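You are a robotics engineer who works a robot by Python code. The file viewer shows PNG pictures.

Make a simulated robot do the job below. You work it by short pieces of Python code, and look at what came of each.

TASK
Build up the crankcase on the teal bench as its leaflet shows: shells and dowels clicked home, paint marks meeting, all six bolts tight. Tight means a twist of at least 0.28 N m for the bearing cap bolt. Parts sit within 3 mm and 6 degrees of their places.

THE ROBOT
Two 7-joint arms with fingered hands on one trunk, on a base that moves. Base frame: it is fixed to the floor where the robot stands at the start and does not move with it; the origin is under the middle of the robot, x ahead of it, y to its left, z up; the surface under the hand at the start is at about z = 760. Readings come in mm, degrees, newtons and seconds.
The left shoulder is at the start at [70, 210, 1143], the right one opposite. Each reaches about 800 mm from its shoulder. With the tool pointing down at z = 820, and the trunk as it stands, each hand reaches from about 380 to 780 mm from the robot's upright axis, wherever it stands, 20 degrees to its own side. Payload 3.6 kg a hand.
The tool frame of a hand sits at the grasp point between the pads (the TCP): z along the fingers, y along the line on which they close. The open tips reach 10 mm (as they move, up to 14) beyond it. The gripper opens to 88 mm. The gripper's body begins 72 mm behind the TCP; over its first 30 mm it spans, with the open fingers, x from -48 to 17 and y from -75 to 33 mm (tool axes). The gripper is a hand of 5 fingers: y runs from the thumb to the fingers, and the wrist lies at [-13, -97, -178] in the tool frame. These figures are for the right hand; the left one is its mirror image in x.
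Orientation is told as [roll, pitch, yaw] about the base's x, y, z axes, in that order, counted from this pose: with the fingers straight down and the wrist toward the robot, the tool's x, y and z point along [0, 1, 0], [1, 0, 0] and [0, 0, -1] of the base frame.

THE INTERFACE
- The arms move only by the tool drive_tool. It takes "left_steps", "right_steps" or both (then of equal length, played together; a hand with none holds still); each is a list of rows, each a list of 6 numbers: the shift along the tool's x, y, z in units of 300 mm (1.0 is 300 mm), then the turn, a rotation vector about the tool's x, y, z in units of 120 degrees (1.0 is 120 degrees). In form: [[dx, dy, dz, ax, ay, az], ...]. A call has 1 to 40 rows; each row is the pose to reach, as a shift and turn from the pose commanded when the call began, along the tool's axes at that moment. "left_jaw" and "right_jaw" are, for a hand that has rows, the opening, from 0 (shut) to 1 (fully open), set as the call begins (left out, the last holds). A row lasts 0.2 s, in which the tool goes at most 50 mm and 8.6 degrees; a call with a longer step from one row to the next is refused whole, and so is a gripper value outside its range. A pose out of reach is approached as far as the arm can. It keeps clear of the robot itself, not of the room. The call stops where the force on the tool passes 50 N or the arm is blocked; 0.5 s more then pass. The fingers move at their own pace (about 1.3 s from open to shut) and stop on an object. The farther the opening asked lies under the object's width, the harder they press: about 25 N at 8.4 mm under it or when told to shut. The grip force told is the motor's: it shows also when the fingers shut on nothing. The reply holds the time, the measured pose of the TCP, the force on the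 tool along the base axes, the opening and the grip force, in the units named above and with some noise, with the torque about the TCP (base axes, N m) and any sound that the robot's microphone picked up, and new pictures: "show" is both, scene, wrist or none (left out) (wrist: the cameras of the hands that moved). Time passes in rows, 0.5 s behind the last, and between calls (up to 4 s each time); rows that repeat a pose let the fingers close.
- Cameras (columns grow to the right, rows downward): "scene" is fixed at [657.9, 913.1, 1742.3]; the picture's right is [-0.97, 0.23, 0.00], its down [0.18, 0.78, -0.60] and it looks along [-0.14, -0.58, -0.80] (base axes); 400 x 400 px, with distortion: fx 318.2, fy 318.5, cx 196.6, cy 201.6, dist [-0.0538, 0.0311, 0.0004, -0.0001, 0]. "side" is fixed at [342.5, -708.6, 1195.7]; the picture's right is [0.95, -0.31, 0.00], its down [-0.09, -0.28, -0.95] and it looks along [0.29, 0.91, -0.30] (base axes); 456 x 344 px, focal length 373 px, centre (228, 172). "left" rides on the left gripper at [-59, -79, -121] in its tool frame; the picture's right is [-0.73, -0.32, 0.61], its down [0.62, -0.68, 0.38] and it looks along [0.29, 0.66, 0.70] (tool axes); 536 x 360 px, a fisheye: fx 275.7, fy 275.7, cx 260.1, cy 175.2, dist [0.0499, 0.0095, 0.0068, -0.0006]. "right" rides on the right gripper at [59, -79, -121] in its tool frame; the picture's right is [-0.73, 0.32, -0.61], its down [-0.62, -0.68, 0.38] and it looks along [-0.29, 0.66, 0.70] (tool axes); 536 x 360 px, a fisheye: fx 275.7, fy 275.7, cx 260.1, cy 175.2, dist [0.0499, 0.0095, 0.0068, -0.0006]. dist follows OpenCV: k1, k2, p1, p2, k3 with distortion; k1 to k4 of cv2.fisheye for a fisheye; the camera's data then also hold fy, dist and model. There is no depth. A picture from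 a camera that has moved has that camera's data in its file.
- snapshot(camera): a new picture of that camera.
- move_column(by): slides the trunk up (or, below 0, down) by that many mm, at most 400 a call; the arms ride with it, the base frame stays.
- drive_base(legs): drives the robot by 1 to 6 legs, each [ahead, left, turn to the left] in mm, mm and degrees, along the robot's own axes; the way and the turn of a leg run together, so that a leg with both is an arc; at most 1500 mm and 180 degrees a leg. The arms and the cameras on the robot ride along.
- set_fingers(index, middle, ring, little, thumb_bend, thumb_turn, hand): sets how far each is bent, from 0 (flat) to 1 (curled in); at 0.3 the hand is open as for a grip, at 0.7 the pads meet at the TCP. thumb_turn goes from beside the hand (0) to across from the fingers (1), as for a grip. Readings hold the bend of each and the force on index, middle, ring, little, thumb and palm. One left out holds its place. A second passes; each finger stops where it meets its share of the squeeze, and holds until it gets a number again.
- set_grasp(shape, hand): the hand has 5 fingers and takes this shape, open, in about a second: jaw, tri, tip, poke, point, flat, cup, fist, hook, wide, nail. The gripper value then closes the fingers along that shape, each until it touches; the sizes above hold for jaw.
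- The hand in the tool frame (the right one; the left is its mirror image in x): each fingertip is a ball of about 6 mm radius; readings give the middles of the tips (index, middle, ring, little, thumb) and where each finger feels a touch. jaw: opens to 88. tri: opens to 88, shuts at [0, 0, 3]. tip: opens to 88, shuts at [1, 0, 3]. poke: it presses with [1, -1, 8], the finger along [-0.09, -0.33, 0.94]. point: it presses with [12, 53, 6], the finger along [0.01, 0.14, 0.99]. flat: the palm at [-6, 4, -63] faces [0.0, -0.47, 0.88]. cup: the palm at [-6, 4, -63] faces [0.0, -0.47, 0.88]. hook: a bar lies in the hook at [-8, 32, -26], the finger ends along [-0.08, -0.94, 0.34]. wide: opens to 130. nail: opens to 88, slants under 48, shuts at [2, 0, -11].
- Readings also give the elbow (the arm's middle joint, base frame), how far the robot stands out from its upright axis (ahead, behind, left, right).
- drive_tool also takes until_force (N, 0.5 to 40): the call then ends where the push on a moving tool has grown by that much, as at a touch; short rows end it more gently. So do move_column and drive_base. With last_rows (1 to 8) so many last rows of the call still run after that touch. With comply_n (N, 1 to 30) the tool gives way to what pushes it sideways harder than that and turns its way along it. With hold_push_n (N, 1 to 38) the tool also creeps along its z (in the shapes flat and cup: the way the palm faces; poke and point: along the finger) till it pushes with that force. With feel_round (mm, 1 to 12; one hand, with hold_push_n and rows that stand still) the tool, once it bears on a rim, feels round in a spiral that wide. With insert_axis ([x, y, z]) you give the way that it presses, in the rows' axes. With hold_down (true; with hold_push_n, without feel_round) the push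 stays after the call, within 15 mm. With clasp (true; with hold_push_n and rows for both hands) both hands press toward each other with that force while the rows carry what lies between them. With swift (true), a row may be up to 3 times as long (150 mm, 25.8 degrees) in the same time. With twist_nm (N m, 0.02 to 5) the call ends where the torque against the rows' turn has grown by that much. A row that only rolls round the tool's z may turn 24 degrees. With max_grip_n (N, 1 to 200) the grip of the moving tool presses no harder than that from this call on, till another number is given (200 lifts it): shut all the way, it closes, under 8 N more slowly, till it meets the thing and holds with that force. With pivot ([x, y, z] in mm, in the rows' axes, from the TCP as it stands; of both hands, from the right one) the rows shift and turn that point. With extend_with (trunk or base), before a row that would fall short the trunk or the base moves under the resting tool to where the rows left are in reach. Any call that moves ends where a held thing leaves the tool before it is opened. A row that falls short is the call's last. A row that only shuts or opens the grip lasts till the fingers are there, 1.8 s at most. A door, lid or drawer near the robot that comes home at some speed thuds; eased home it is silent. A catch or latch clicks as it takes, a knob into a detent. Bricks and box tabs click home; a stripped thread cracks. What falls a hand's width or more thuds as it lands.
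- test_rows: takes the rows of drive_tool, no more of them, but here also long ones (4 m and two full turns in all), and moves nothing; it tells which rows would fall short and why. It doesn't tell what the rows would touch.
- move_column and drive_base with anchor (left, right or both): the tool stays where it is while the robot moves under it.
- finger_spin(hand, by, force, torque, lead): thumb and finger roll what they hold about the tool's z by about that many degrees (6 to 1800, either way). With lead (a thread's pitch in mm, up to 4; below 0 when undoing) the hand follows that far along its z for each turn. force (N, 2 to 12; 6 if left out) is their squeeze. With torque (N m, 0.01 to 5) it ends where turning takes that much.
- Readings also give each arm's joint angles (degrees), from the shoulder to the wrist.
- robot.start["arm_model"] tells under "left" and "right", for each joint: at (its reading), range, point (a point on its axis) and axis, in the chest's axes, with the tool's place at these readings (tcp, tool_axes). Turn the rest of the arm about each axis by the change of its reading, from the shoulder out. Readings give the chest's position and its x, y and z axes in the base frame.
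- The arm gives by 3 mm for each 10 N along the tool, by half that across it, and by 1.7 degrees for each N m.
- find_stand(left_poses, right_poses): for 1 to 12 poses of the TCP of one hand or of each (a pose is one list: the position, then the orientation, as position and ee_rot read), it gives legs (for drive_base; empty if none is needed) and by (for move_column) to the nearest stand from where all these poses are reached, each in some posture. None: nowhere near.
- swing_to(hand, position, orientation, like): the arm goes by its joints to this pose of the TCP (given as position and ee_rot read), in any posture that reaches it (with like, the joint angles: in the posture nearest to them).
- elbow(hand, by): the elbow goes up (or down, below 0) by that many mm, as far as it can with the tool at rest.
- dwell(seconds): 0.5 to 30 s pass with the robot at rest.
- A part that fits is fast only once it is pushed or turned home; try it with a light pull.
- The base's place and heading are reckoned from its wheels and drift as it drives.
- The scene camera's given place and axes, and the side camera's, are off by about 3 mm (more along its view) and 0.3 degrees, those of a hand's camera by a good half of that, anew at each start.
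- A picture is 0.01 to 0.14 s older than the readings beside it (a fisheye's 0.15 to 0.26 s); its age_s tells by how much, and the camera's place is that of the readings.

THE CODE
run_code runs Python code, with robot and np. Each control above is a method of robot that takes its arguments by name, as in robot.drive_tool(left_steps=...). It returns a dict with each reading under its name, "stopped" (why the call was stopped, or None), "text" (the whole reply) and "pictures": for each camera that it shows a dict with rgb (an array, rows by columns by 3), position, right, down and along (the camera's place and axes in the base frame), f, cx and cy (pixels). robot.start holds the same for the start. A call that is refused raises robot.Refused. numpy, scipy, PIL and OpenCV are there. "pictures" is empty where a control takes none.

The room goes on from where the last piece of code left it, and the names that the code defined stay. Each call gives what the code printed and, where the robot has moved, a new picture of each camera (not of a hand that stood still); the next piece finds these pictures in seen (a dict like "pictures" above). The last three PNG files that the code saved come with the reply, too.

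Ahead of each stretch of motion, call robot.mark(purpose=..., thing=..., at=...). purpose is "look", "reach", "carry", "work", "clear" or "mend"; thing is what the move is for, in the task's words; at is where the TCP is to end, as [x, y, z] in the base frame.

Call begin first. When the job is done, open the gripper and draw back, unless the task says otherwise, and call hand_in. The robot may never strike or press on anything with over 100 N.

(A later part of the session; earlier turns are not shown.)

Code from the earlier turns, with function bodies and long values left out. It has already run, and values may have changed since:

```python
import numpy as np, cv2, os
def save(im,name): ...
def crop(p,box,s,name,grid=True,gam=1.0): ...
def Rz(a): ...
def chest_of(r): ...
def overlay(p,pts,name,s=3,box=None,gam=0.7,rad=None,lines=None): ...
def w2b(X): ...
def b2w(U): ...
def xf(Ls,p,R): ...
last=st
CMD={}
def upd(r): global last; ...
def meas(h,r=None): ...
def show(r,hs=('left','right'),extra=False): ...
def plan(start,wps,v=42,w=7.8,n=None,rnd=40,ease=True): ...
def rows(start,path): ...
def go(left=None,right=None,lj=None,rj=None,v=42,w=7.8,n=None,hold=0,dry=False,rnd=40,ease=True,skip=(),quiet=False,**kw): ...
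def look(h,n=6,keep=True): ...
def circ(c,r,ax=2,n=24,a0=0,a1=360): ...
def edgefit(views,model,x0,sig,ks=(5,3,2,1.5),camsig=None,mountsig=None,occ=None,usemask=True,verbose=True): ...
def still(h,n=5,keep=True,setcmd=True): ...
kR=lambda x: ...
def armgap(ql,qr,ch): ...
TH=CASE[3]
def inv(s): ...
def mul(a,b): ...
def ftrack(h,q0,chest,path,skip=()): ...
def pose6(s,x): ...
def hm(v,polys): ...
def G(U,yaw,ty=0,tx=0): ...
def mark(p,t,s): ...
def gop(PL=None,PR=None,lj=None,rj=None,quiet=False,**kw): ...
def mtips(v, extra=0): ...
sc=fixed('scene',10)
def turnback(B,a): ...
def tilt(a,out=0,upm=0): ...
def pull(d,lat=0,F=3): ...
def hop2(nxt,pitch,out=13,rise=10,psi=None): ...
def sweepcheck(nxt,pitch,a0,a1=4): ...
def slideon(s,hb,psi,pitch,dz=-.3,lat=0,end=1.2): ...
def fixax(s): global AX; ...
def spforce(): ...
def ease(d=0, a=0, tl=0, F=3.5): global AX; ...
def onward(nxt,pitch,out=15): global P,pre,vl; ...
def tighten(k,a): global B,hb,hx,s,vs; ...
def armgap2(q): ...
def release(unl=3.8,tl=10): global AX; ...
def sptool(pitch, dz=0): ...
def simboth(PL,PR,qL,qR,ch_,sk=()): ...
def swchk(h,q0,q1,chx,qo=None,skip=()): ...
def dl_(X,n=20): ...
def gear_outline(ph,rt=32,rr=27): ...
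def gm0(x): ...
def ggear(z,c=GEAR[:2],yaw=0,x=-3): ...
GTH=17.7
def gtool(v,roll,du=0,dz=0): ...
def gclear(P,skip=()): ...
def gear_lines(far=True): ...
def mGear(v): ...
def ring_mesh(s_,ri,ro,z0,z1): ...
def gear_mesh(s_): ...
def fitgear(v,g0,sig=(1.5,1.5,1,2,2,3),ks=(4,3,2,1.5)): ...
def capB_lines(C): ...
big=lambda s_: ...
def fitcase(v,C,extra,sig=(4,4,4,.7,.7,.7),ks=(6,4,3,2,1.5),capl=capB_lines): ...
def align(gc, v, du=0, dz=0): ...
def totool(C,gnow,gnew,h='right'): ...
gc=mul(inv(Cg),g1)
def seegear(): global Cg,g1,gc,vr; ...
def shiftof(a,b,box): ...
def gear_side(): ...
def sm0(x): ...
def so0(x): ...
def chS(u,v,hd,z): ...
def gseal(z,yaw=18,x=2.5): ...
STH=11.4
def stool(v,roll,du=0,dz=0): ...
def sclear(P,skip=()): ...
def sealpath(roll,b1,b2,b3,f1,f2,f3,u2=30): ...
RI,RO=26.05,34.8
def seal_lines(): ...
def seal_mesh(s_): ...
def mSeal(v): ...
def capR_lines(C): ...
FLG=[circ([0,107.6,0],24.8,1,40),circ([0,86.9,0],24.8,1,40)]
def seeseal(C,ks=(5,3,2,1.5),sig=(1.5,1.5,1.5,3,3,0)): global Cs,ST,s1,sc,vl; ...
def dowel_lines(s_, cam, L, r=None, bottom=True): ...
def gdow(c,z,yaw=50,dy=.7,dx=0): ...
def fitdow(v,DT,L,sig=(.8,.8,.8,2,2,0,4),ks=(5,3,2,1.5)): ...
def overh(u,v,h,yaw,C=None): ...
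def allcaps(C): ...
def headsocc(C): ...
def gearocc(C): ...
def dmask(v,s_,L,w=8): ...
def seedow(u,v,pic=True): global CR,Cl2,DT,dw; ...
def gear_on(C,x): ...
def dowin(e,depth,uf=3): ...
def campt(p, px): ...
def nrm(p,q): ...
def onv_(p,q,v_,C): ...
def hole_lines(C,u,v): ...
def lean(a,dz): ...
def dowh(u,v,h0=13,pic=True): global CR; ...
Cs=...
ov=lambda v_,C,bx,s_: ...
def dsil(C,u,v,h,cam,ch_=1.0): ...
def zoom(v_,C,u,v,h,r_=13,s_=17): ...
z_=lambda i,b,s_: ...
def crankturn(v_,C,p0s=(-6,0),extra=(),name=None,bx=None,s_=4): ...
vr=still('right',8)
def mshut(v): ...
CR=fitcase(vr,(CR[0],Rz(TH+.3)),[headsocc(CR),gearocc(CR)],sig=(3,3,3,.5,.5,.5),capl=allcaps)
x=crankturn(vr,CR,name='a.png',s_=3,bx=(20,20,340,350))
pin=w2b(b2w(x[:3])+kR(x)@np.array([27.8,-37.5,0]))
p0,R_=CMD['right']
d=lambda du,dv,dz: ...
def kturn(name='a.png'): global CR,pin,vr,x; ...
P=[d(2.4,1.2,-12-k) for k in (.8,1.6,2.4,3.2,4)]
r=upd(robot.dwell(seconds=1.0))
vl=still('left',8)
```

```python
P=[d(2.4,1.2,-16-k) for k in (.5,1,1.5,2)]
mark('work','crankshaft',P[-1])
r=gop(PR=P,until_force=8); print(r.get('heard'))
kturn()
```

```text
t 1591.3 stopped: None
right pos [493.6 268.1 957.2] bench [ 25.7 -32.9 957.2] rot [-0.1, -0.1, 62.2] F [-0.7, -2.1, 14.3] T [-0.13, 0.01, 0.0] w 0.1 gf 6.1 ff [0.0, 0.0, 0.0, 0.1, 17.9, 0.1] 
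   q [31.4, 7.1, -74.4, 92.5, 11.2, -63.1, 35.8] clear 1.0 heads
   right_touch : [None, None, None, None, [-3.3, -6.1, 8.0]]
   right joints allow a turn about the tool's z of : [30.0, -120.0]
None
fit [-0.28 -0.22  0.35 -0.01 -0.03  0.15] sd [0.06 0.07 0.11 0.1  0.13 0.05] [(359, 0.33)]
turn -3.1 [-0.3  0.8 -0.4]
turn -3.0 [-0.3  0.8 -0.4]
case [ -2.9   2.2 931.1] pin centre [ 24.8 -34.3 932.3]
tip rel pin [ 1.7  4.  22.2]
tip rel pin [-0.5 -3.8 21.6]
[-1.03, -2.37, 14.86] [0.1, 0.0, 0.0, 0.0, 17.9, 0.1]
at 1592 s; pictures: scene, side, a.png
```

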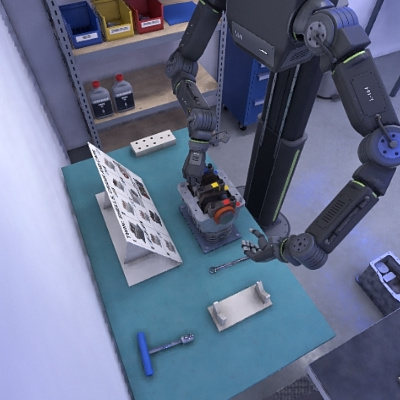

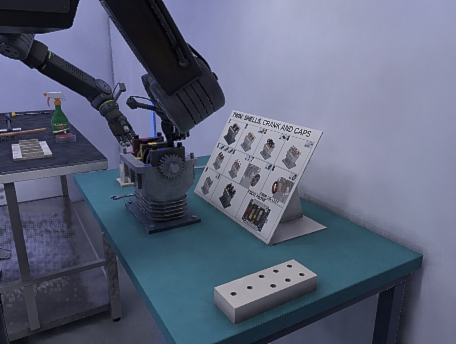

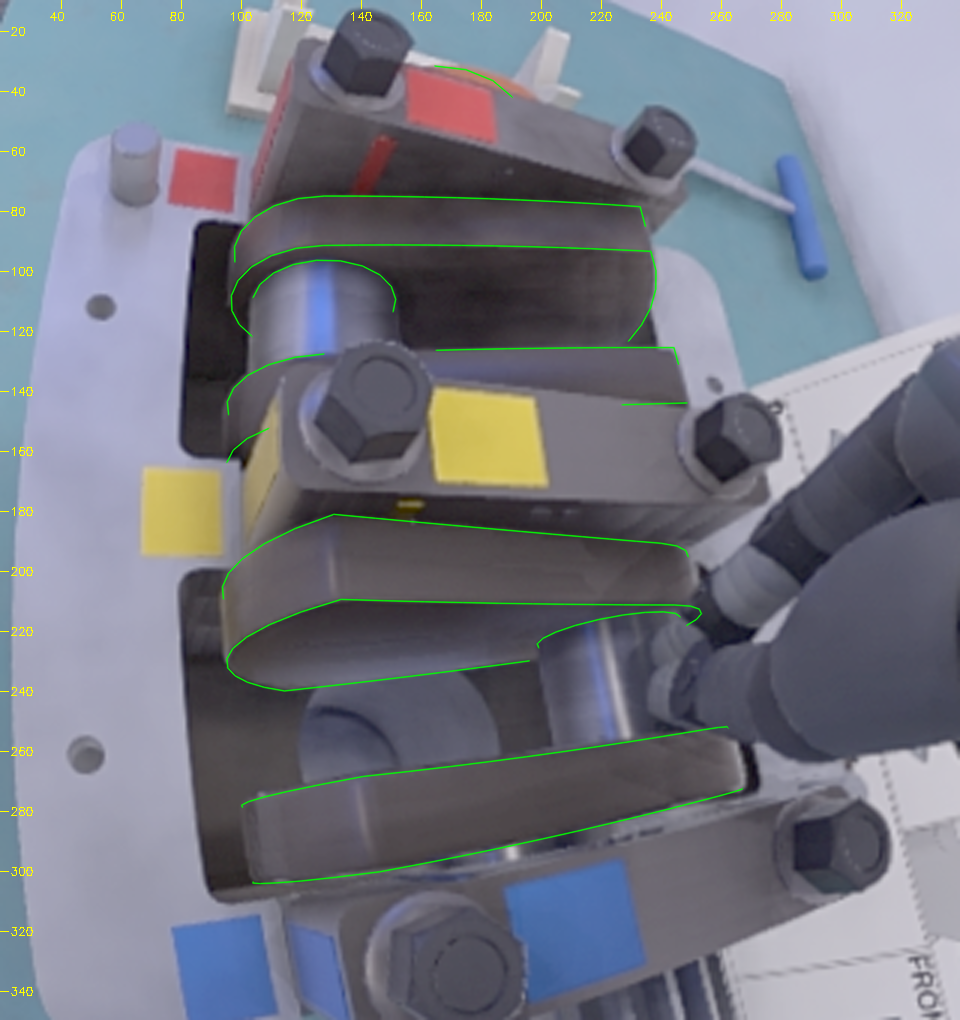

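```python
P=[d(2.4,1.2,-18-k) for k in (.5,1,1.4)]
mark('work','crankshaft',P[-1])
r=gop(PR=P,until_force=8); print(r.get('heard'))
kturn()
```

```text
t 1592.8 stopped: None
right pos [495.5 268.6 950.5] bench [ 27.7 -32.8 950.5] rot [-0.1, -0.2, 62.4] F [0.7, -0.9, 17.1] T [-0.1, 0.02, 0.01] w 0.1 gf 5.8 ff [0.0, 0.0, 0.0, 0.0, 22.0, 0.0] 
   q [31.1, 7.2, -74.5, 91.3, 11.0, -61.7, 35.6] clear -7.0 heads
   right_touch : [None, None, None, None, [-1.3, -4.4, 8.2]]
   right joints allow a turn about the tool's z of : [40.0, -110.0]
None
fit [-0.01  0.17 -0.68 -0.03 -0.04  0.2 ] sd [0.06 0.07 0.11 0.09 0.13 0.05] [(331, 0.29)]
turn 0.5 [-0.2  0.9  0.3]
turn 10.7 [-0.3  0.8 -0.3]
case [ -2.9   2.4 930.4] pin centre [ 24.4 -34.1 925.1]
tip rel pin [ 5.5  4.7 20.8]
tip rel pin [ 4.6 -3.9 21. ]
[-0.15, -1.27, 16.97] [0.0, 0.1, 0.1, 0.0, 22.1, 0.0]
at 1599 s; pictures: scene, right, side, a.png
```

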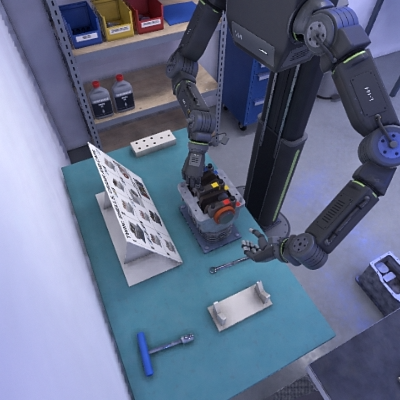

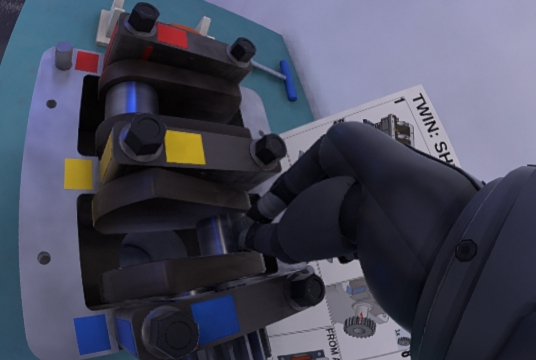

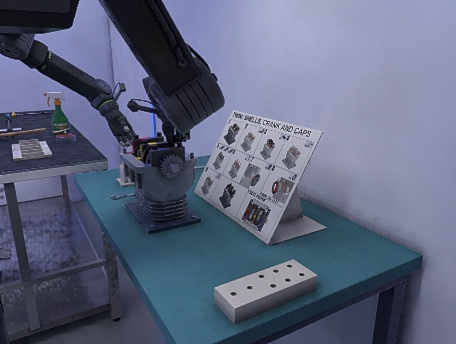

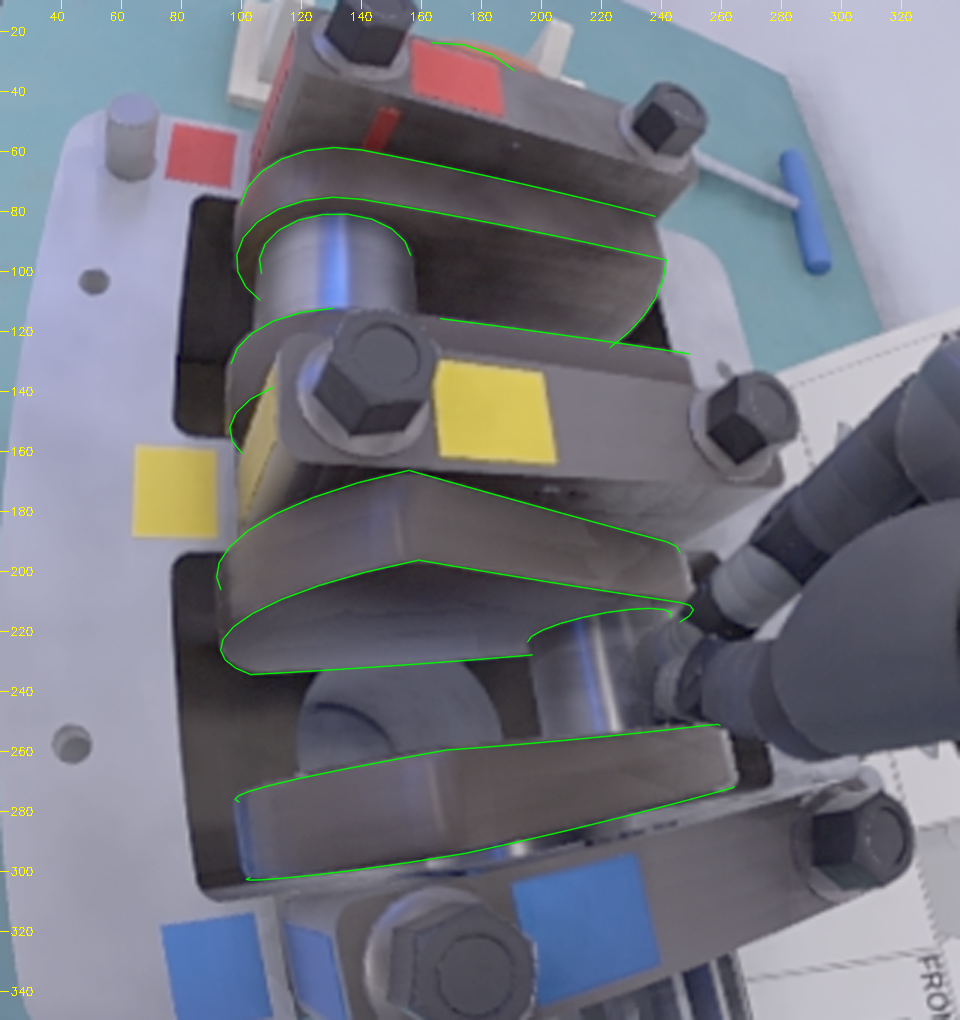

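```python
xk=x.copy()
CMD['right']=(b2w([27.3,-35.5,942.8]),R_)
pin2=w2b(b2w(xk[:3])+kR(xk)@np.array([-27.8,37.5,0])); print('pin2',pin2.round(1))
for yaw in (40,45,50):
    A=G([26,-34,1003],50); B=G([pin2[0]+1,pin2[1]+1.5,1003],yaw); Cc=G([pin2[0]+1,pin2[1]+1.5,pin2[2]+22+9],yaw)
    path=plan(CMD['right'],[A,B,Cc],v=26,rnd=18)
    f=ftrack('right',last['right_joint angles'],chest_of(last),path); Q=f.pop('Q'); print(yaw,f,round(min(armgap(last['left_joint angles'],q,chest_of(last)) for q in Q)))
print([w2b(p).round().tolist() for p,_ in path])
```

```text
pin2 [-30.8  40.5 935. ]
40 {'q': array([ 29.,  -9., -79.,  83.,  -1., -72.,  51.]), 'jm': 4, 'c': 49, 'hc': -3, 'err': np.float64(0.5), 'n': 9} 158
45 {'q': array([ 29.,  -7., -79.,  84.,   2., -70.,  46.]), 'jm': 6, 'c': 51, 'hc': -3, 'err': np.float64(1.0), 'n': 9} 156
50 {'q': array([ 30.,  -6., -79.,  85.,   5., -67.,  41.]), 'jm': 8, 'c': 54, 'hc': -3, 'err': np.float64(0.8), 'n': 9} 154
[[27.0, -35.0, 955.0], [27.0, -35.0, 979.0], [23.0, -30.0, 1002.0], [9.0, -11.0, 1006.0], [-5.0, 8.0, 1006.0], [-19.0, 28.0, 1006.0], [-30.0, 42.0, 993.0], [-30.0, 42.0, 976.0], [-30.0, 42.0, 969.0]]
at 1599 s; pictures: none, as the robot has not moved
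```

```python
yaw=44
A=G([26,-34,1003],50); B=G([pin2[0]+1,pin2[1]+1.5,1003],yaw); Cc=G([pin2[0]+1,pin2[1]+1.5,pin2[2]+22+9],yaw)
mark('mend','crankshaft',Cc)
r=go(right=[A,B,Cc],v=24,rnd=18)
CMDtrue=CMD['right']
def kturn(name='a.png',p0s=(10,4),side=-1,bx=(20,10,340,350)):
    global CR,vr,x,pin
    vr=still('right',8,setcmd=False); mshut(vr)
    CR=fitcase(vr,(CR[0],Rz(TH+.3)),[headsocc(CR),gearocc(CR)],sig=(3,3,3,.5,.5,.5),capl=allcaps)
    x=crankturn(vr,CR,p0s=p0s,name=name,s_=3,bx=bx)
    pin=w2b(b2w(x[:3])+kR(x)@np.array([27.8*side,-37.5*side,0])); print('case',w2b(CR[0]).round(1),'pin centre',pin.round(1))
    p,R=vr['tool']; T=np.array(last['right_fingertips'])[[0,4]]
    for t in T: print('tip rel pin',(w2b(p+R@t)-pin).round(1))
    print(last['right_mean force'],last['right_finger forces'])
kturn(p0s=(6,10),bx=(100,60,440,360))
```

```text
t 1603.2 stopped: None
right pos [422.6 330.1 968.4] bench [-30.3  42.9 968.4] rot [0.0, 0.4, 56.6] F [-0.7, 0.2, -1.3] T [0.02, 0.0, 0.01] w 0.1 gf 5.8 ff [0.0, 0.0, 0.1, 0.0, 0.0, 0.1] 
   q [37.5, -6.3, -87.5, 85.3, 7.2, -70.7, 56.5] clear 11.0 heads
   right joints allow a turn about the tool's z of : [10.0, -100.0]
fit [ 0.15 -0.62  0.55  0.07  0.08  0.22] sd [0.17 0.09 0.21 0.18 0.2  0.09] [(252, 0.33)]
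turn 8.8 [ 0.3  1.2 -0.9]
turn 8.9 [ 0.3  1.2 -0.9]
case [ -2.8   1.8 931. ] pin centre [-30.3  40.2 934.2]
tip rel pin [ 0.4  4.9 31.9]
tip rel pin [-1.8 -3.6 32.3]
[0.29, -0.23, -0.23] [0.1, 0.0, 0.1, 0.0, 0.0, 0.0]
at 1610 s; pictures: scene, right, side, a.png
```

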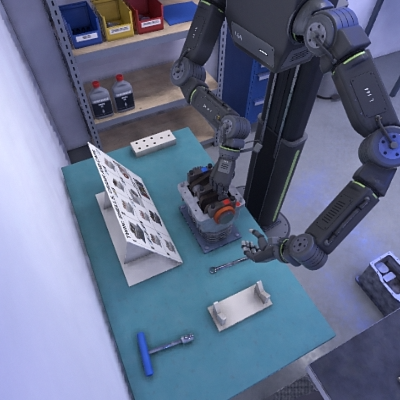

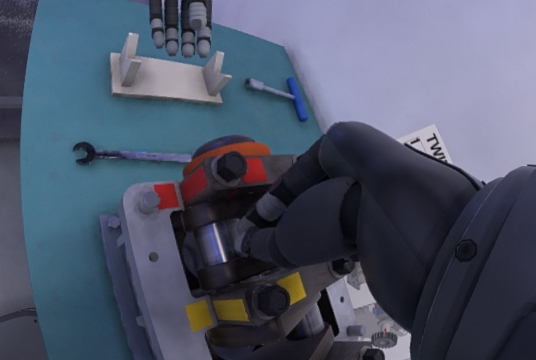

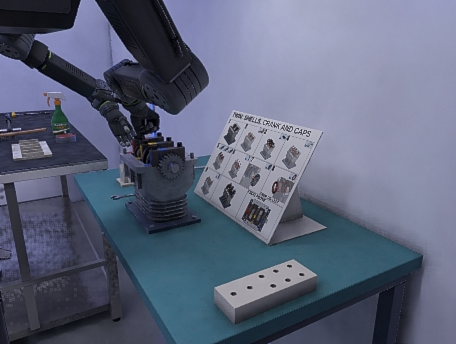

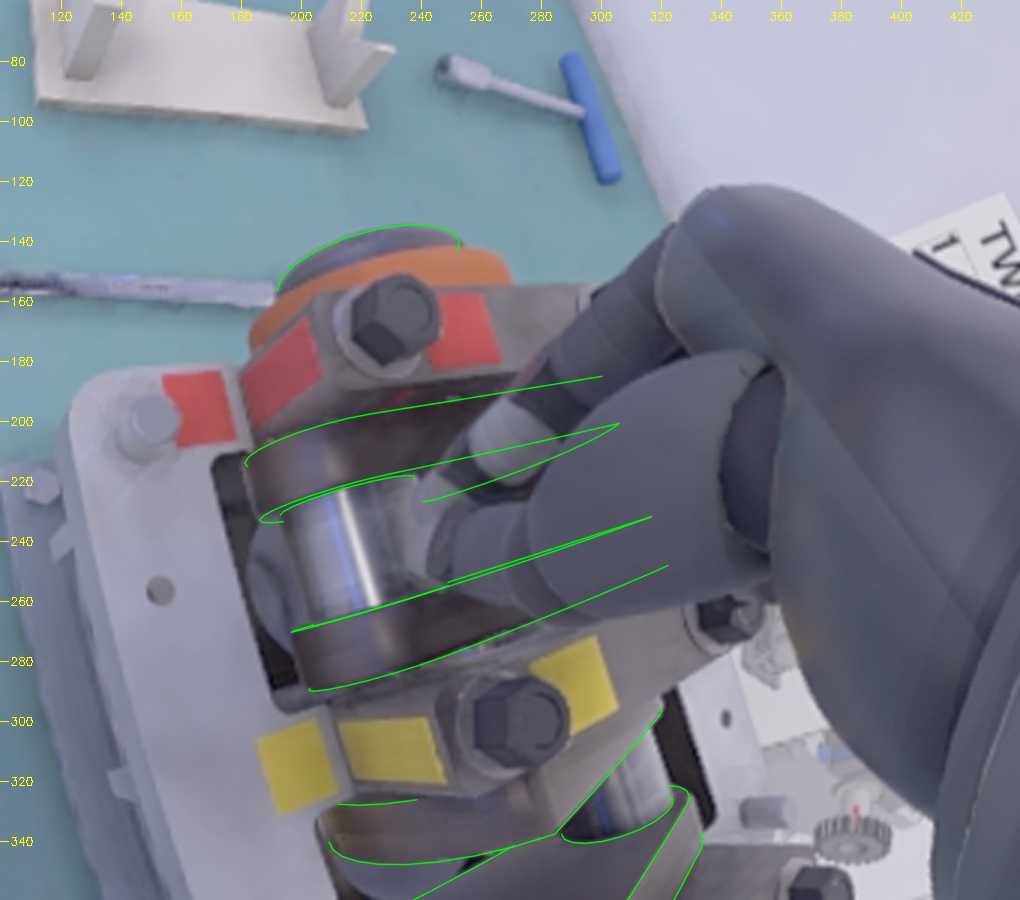

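```python
def lturn(p0s,name=None):
    global vl
    vl=still('left',8)
    hm(vl,[[(0,100),(200,112),(245,150),(280,195),(262,225),(300,250),(300,285),(215,300),(150,360),(0,360)]])
    return crankturn(vl,Cs,p0s=p0s,name=name,s_=4,bx=(300,170,536,360))
lturn((8,11))
def relb(offs,**kw):
    # rows as bench-frame offsets from the commanded pose; keeps CMD as commanded
    p,R=CMD['right']; P=[(p+Rz(TH)@np.array(o,float),R) for o in offs]
    r=upd(robot.drive_tool(right_steps=rows((p,R),P),**kw))
    CMD['right']=meas('right') if r['stopped'] else P[-1]
    show(r,['right']); print(r.get('heard')); return r
CMD['right']=CMDtrue
offs=[(.3,0,-3),(.6,0,-7),(.7,0,-10)]+[(.7,0,-10-k) for k in (2,4,6,7.5,9,10.2,11.2,12)]
mark('mend','crankshaft',CMD['right'][0]+[0,0,-22])
r=relb(offs,until_force=24)
kturn(p0s=(3,-1),bx=(100,60,440,360)); lturn((3,-1),'b.png')
```

```text
turn 9.8 [-0.  0.  0.]
turn 10.0 [-0.  0.  0.]
t 1615.5 stopped: None
right pos [421.3 331.4 952.4] bench [-31.3  44.5 952.4] rot [0.1, 0.4, 56.6] F [-4.4, -1.1, 13.2] T [-0.15, 0.04, -0.04] w 0.1 gf 5.7 ff [0.0, 0.0, 0.0, 0.0, 15.9, 0.1] 
   q [36.3, -6.8, -87.9, 81.9, 6.2, -67.6, 56.5] clear -4.0 heads
   right_touch : [None, None, None, None, [-4.7, -8.9, 7.8]]
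   right joints allow a turn about the tool's z of : [10.0, -100.0]
None
fit [-0.38  1.24  0.15  0.05 -0.03  0.16] sd [0.16 0.09 0.19 0.18 0.19 0.09] [(212, 0.34)]
turn -4.6 [ 0.4  1.2 -0.7]
turn -4.8 [ 0.4  1.2 -0.7]
case [ -3.2   3.  931.1] pin centre [-30.8  41.4 927.9]
tip rel pin [-0.2  5.1 22.1]
tip rel pin [-3.9 -4.4 22. ]
[-3.85, -0.63, 12.6] [0.1, 0.1, 0.0, 0.0, 15.7, 0.0]
turn -3.8 [-0.1  0.2  0.2]
turn -5.3 [ 0.2  0.5 -0.2]
at 1618 s; pictures: scene, right, side, a.png, b.png
```

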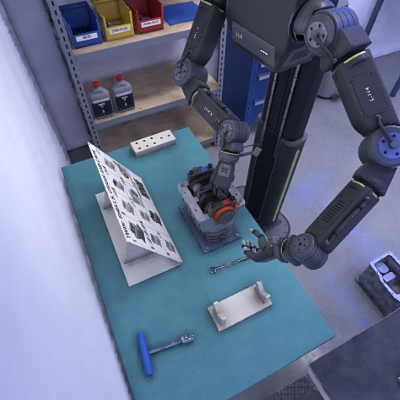

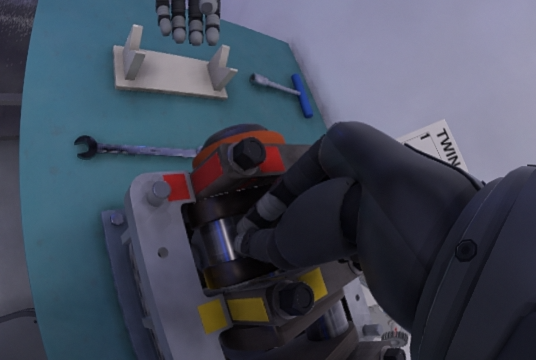

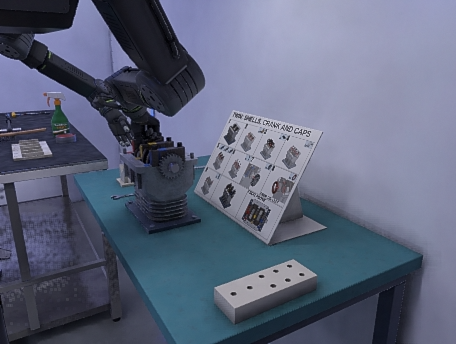

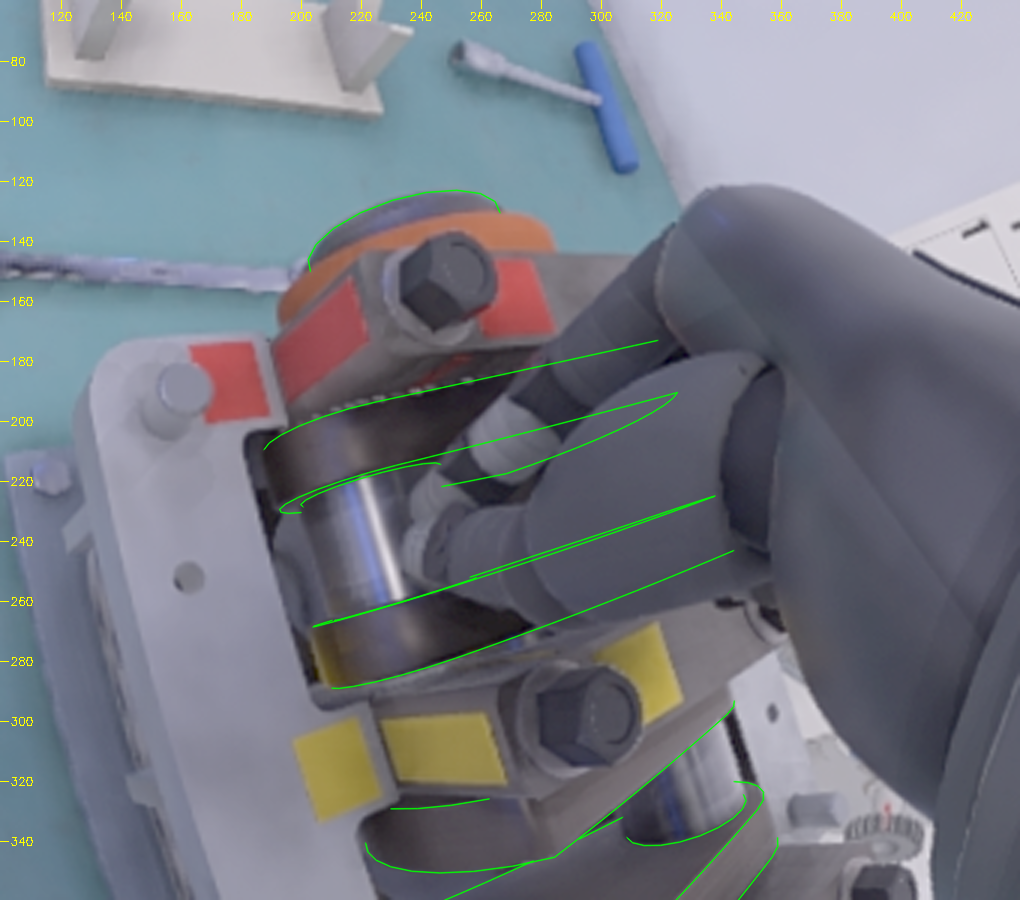

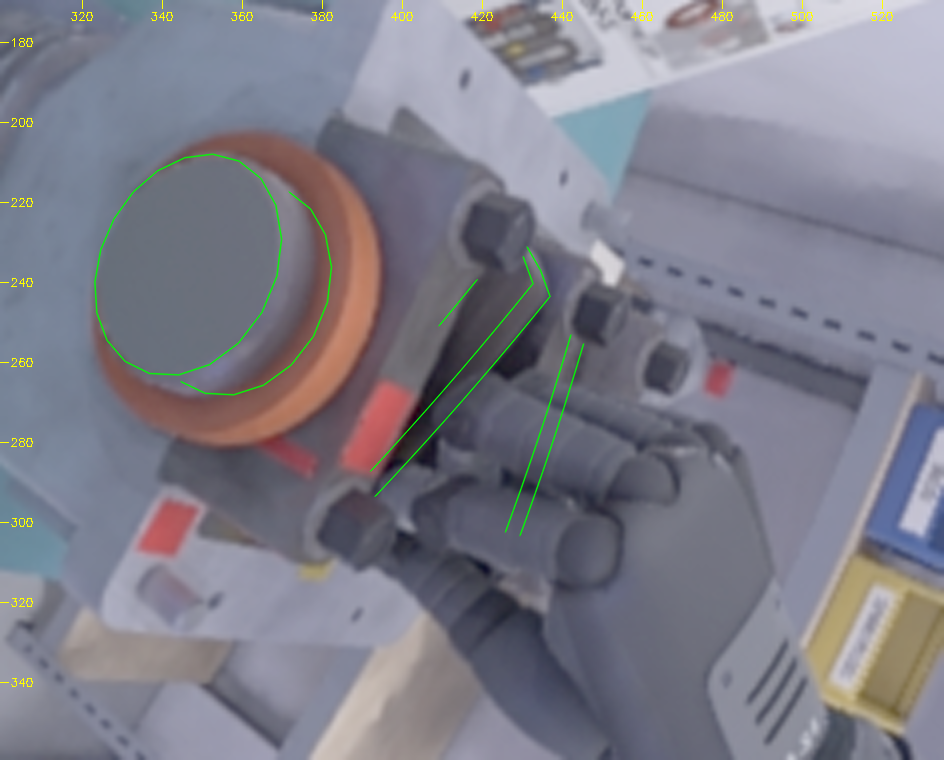

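```python
A=G([-30.5,43,1003],46); B=G([-40,-30,1022],56)
mark('clear','crankshaft',B)
r=go(right=[A,B],v=26,rnd=18)
CMDtrue=CMD['right']
kturn(p0s=(-6,-1),bx=(100,40,440,360)); lturn((-6,-1),'b.png')
```

```text
t 1619.7 stopped: None
right pos [ 430.   258.9 1024.3] bench [ -38.4  -28.2 1024.3] rot [0.0, 0.0, 68.4] F [-0.2, -0.8, 0.0] T [0.0, -0.01, -0.03] w 0.1 gf 5.9 ff [0.0, 0.1, 0.0, 0.0, 0.0, 0.1] 
   q [45.7, 9.1, -89.2, 110.0, 18.3, -73.5, 50.6] clear 67.0 heads
   right joints allow a turn about the tool's z of : [10.0, -140.0]
fit [ 0.78 -0.2  -1.18  0.01 -0.18  0.32] sd [0.22 0.15 0.28 0.2  0.29 0.13] [(232, 0.3)]
turn -3.6 [-0.6  0.6 -0.1]
turn -3.3 [-0.6  0.6 -0.1]
case [ -2.4   2.8 929.9] pin centre [-31.1  40.6 927.9]
tip rel pin [ -8.3 -66.6  93.7]
tip rel pin [-10.2 -77.   93.5]
[0.09, -0.52, 0.07] [0.1, 0.0, 0.0, 0.0, 0.0, 0.0]
turn -4.3 [ 0.1  0.3 -0.3]
turn -4.1 [ 0.1  0.3 -0.3]
at 1623 s; pictures: scene, right, side, a.png, b.png
```

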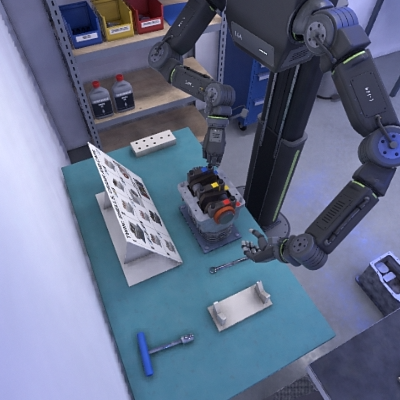

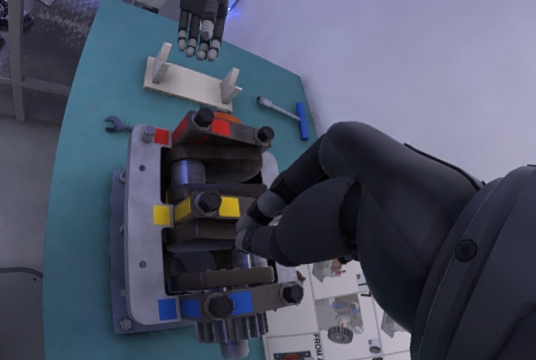

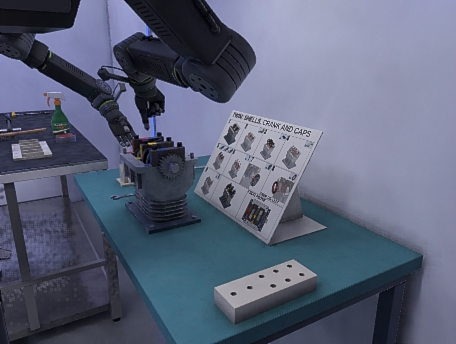

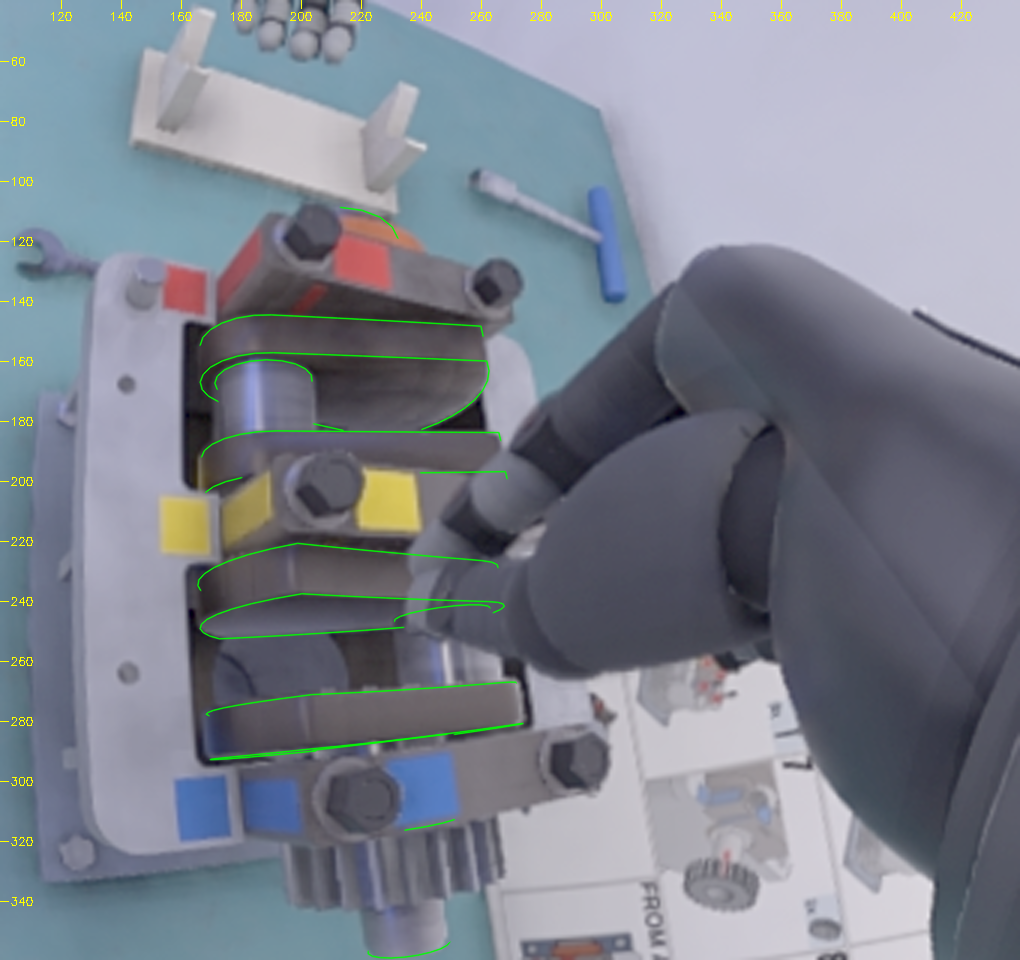

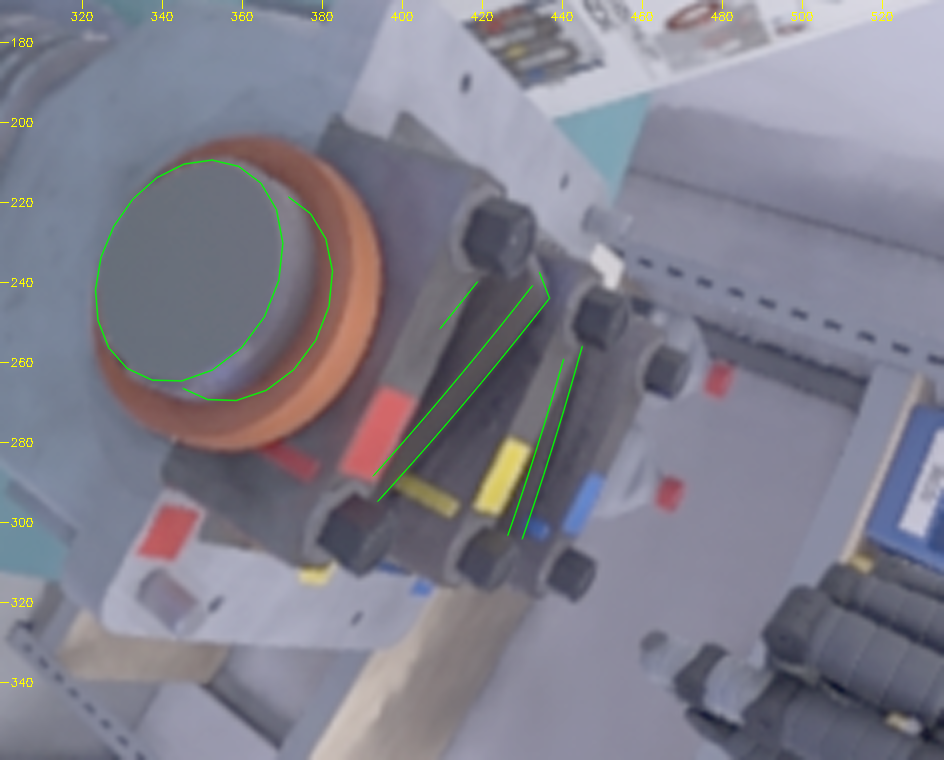

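```python
g0=mul(CR,align(gc,-105)); print('gear0 in case',mul(inv(CR),g0)[0].round(1),mul(inv(CR),g0)[1][:,2].round(2),GTH)
ims=[]
for v_ in (-106.3,):
    L=xf([circ([0,v_,0],32.4,1,60),circ([0,-89,0],32.4,1,60),circ([0,-123.5,0],11.8,1,30),circ([0,v_,0],12,1,30)],*CR)
    ims=[overlay(vr,None,None,7,(180,295,290,360),gam=.5,lines=L),crop(vr,(180,295,290,360),7,None,gam=.5)]
save(np.vstack(ims),'a.png')
# seal in the left view
s0=mul(Cs,sc)
Cs=fitcase(vl,Cs,[ring_mesh(s0,RI-.8,RO+.8,0,STH)],ks=(5,3,2,1.5),sig=(3,3,3,.5,.5,.5),capl=lambda C:capR_lines(C)+xf(FLG,*C))
s0=mul(Cs,sc); print('seal before',sc[0].round(1),sc[1][:,2].round(3))
xs,_,_=edgefit([vl],lambda x:xf(seal_lines(),*pose6(s0,x)),np.zeros(6),(1.5,1.5,1.5,3,3,0),ks=(4,3,2,1.5),occ=lambda x:seal_mesh(pose6(s0,x)))
s1_=pose6(s0,xs); sc_=mul(inv(Cs),s1_); print('seal now',sc_[0].round(1),sc_[1][:,2].round(3))
overlay(vl,None,'b.png',5,(300,180,480,340),gam=.6,lines=xf(seal_lines(),*s1_)+xf([circ([u,v,18],4.8,2,20) for u,v in ((-71,70),(71,-70))],*Cs))
sd=look('side',6); crop(sd,(100,120,230,240),7,'c.png',gam=.6)
```

```text
gear0 in case [   0. -105.    0.] [0. 1. 0.] 17.7
fit [-0.27  0.32  0.46  0.29 -0.16 -0.04] sd [0.15 0.5  0.27 0.13 0.13 0.12] [(267, 0.31)]
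seal before [-0.1 97.1 -0.8] [ 0.015 -0.999  0.035]
fit [ 0.    0.64 -1.07 -0.25  0.75  0.  ] sd [0.32 0.47 0.75 0.69 0.71 0.  ] [(84, 0.21)]
seal now [ 0.2 98.2 -1.4] [ 0.006 -1.     0.025]
at 1623 s; pictures: a.png, b.png, c.png
```

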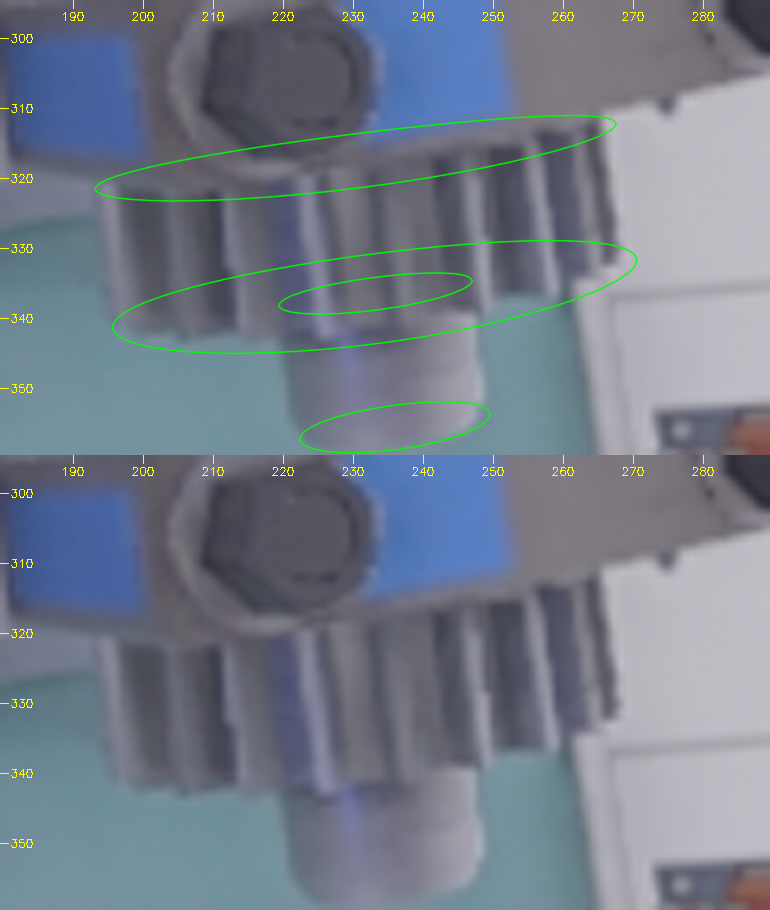

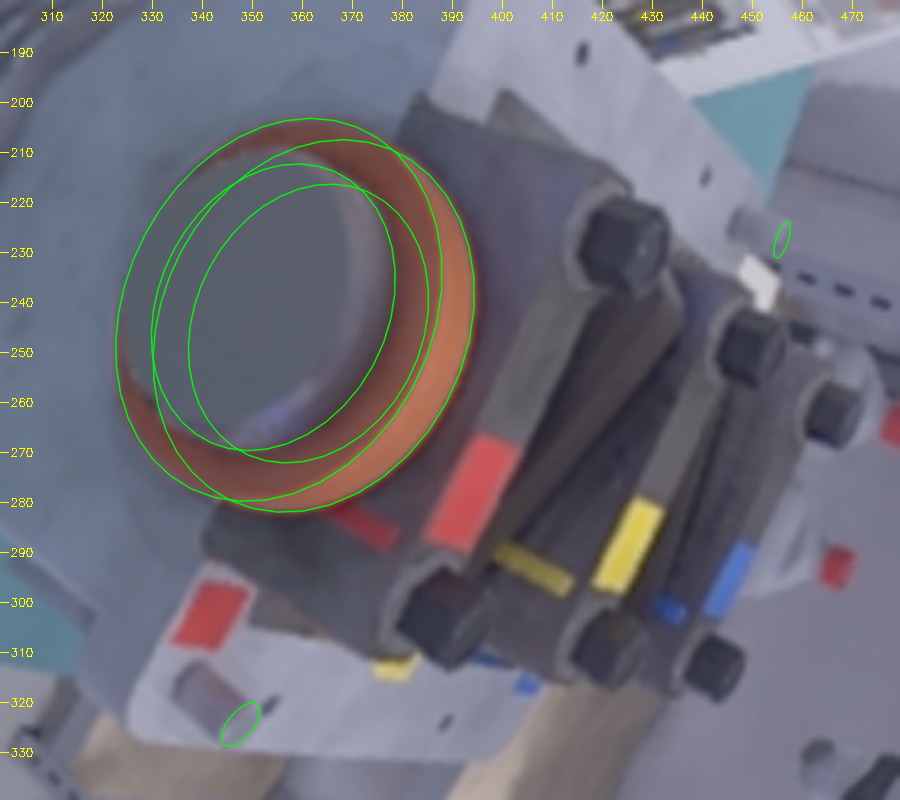

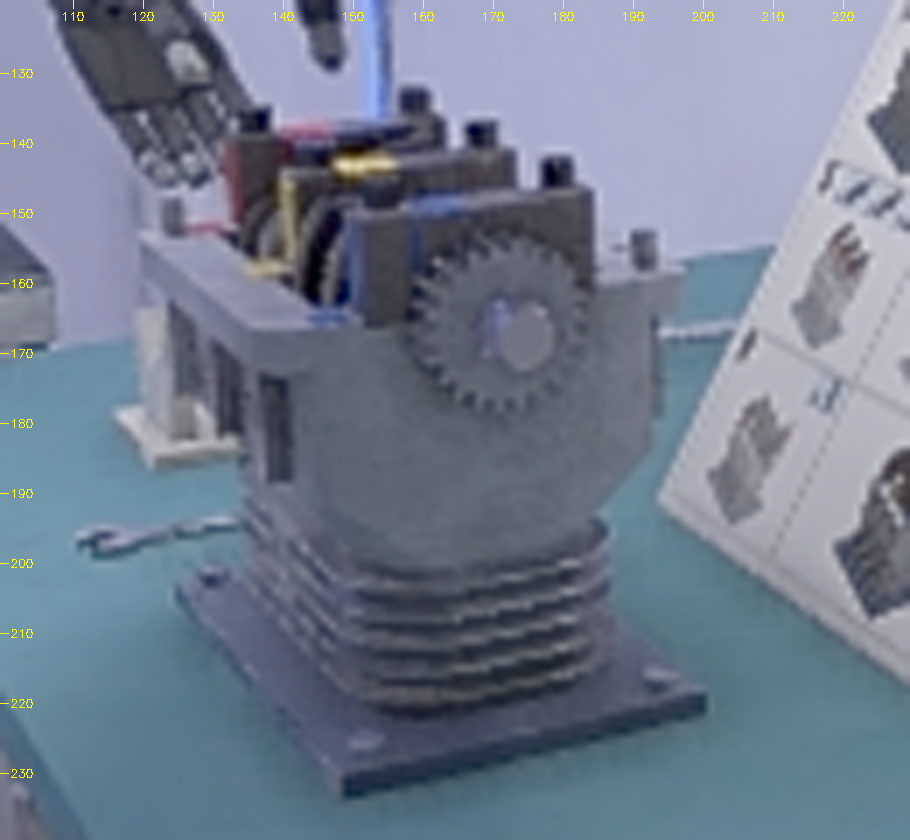

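```python
CMD['right']=CMDtrue
TR=G([-85,-175,1050],68)
pl,Rl=CMD['left']; TL=(pl+Rz(TH)@np.array([-25,45,35.]),Rl)
for h,T in (('right',TR),('left',TL)):
    path=plan(CMD[h],[T],v=35)
    f=ftrack(h,last[h+'_joint angles'],chest_of(last),path); f.pop('Q'); print(h,f)
go(left=[TL],right=[TR],v=35,dry=True)
```

```text
right {'q': array([ 47.,  38., -92., 140.,  22., -68.,  42.]), 'jm': 4, 'c': 33, 'hc': 20, 'err': np.float64(0.5), 'n': 6}
left {'q': array([  1.,  69., -29.,  67., 129., -66.,  24.]), 'jm': 15, 'c': 171, 'hc': 99, 'err': np.float64(0.6), 'n': 4}
left 6 {'worst': (97, 'post2', 0), 'jm': 15, 'err': np.float64(0.4), 'q': array([  1.,  69., -29.,  67., 129., -66.,  24.])}
right 6 {'worst': (20, 'self', 5), 'jm': 4, 'err': np.float64(0.3), 'q': array([ 47.,  38., -92., 140.,  22., -68.,  42.])}
every row is in reach
left fingertips at the last pose, as now bent (base frame): [[380.0, 537.0, 976.0], [368.0, 537.0, 969.0], [355.0, 539.0, 962.0], [343.0, 549.0, 957.0], [356.0, 523.0, 1009.0]]
right fingertips at the last pose, as now bent (base frame): [[416.0, 109.0, 1050.0], [423.0, 102.0, 1095.0], [436.0, 97.0, 1102.0], [446.0, 94.0, 1107.0], [419.0, 102.0, 1050.0]]
at 1623 s; pictures: scene, side
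```

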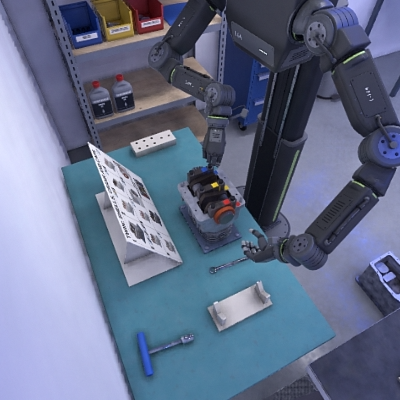

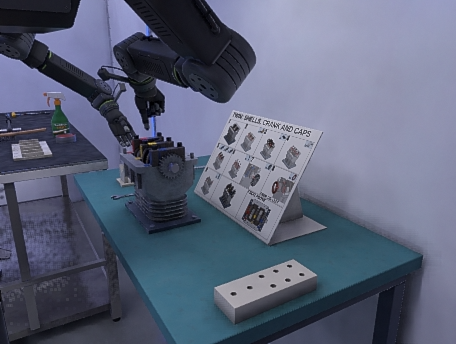

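```python
TR=G([-45,-205,1035],58)
path=plan(CMD['right'],[TR],v=35); f=ftrack('right',last['right_joint angles'],chest_of(last),path); f.pop('Q'); print(f)
if f['hc']>30 and f['c']>30:
    mark('clear','crankcase',TR)
    r=go(left=[TL],right=[TR],lj=1.0,rj=1.0,v=35,max_grip_n=200)
    vr=still('right',8); mtips(vr)
    CR=fitcase(vr,(CR[0],Rz(TH+.3)),[headsocc(CR),gearocc(CR)],sig=(3,3,3,.5,.5,.5),capl=allcaps)
    x=crankturn(vr,CR,p0s=(-6,-1),name='a.png',s_=4,bx=(130,20,350,260))
    print(last['left_gripper_width'],last['right_gripper_width'],last['left_mean force'],last['right_mean force'])
```

```text
{'q': array([ 44.,  45., -89., 137.,  19., -64.,  46.]), 'jm': 7, 'c': 54, 'hc': 50, 'err': np.float64(0.5), 'n': 7}
t 1625.5 stopped: None
left pos [365.8 531.9 991. ] bench [-42.5 252.2 991. ] rot [-60.6, 56.4, 36.3] F [-0.1, -0.2, -0.4] T [-0.02, -0.01, 0.05] w 82.2 gf 0.0 ff [0.0, 0.0, 0.0, 0.0, 0.1, 0.1] 
   q [0.0, 69.7, -28.2, 67.7, 129.5, -65.0, 23.8] clear 124.0 post2
right pos [ 462.1   84.6 1037.7] bench [ -44.4 -205.3 1037.7] rot [0.3, 0.3, 70.5] F [0.6, -0.4, -0.6] T [-0.01, -0.01, -0.03] w 82.0 gf 0.0 ff [0.0, 0.1, 0.0, 0.0, 0.1, 0.0] 
   q [45.5, 44.7, -90.2, 137.0, 19.9, -64.2, 46.4] clear 49.0 self
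   left joints allow a turn about the tool's z of : [50.0, -40.0]
   right joints allow a turn about the tool's z of : [20.0, -260.0]
fit [-0.07 -0.03 -0.31 -0.07 -0.37  0.31] sd [0.23 0.49 0.4  0.14 0.18 0.11] [(367, 0.25)]
turn -4.1 [-0.9 -0.1 -0.2]
turn -4.0 [-0.9 -0.1 -0.2]
82.2 82.0 [0.12, -0.28, 0.06] [-0.48, 0.0, 0.2]
at 1632 s; pictures: scene, right, left, side, a.png
```

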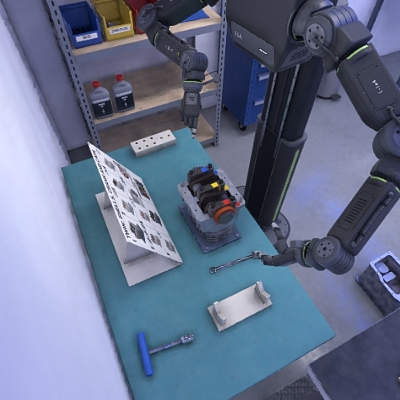

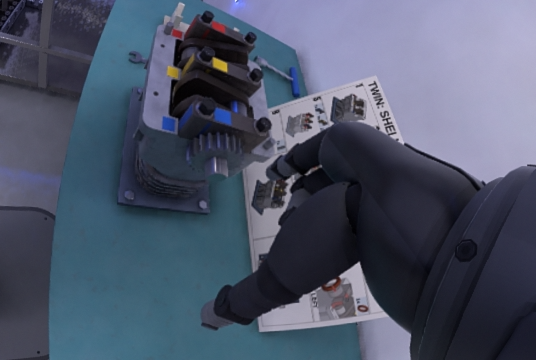

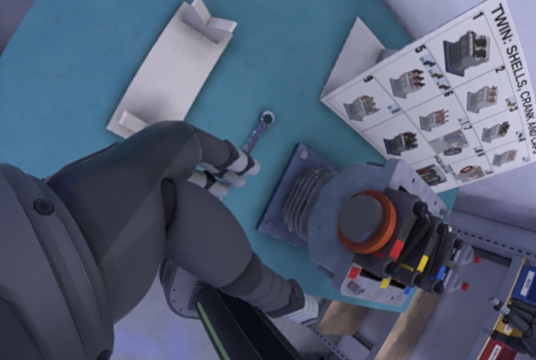

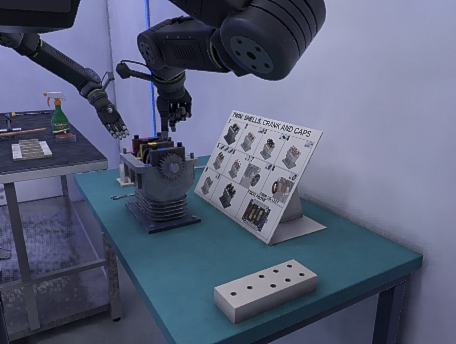

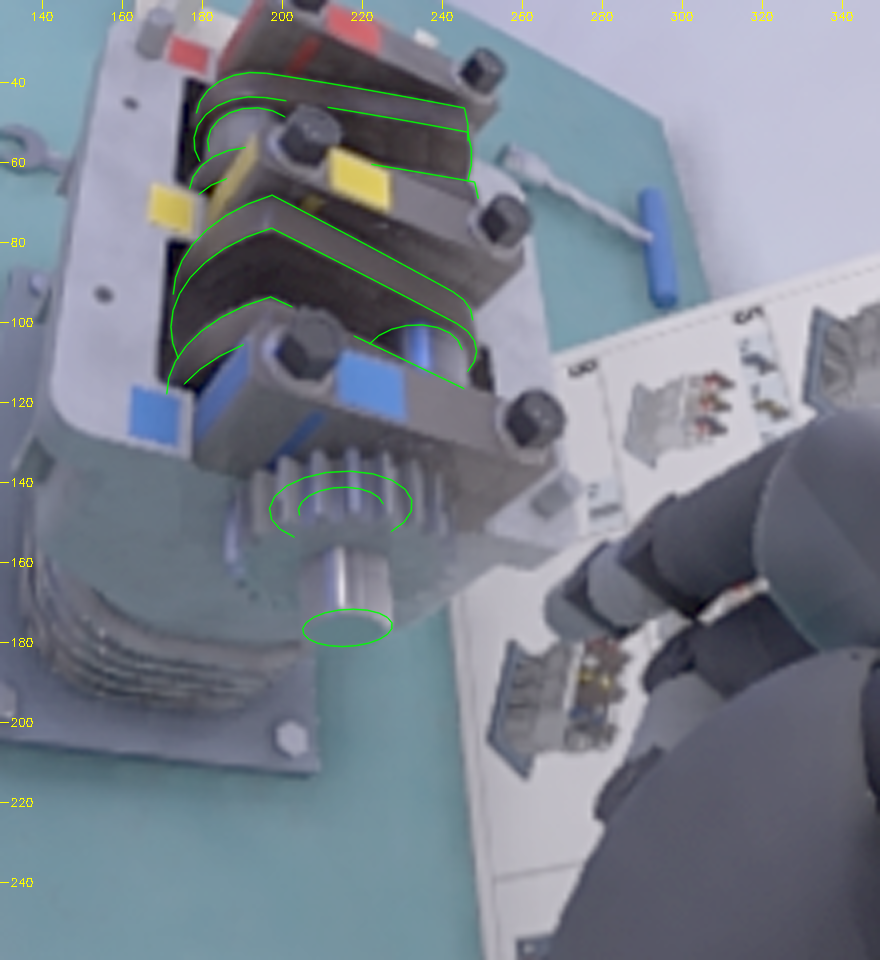

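Request:
hand_in()

```text
Handed in.
```

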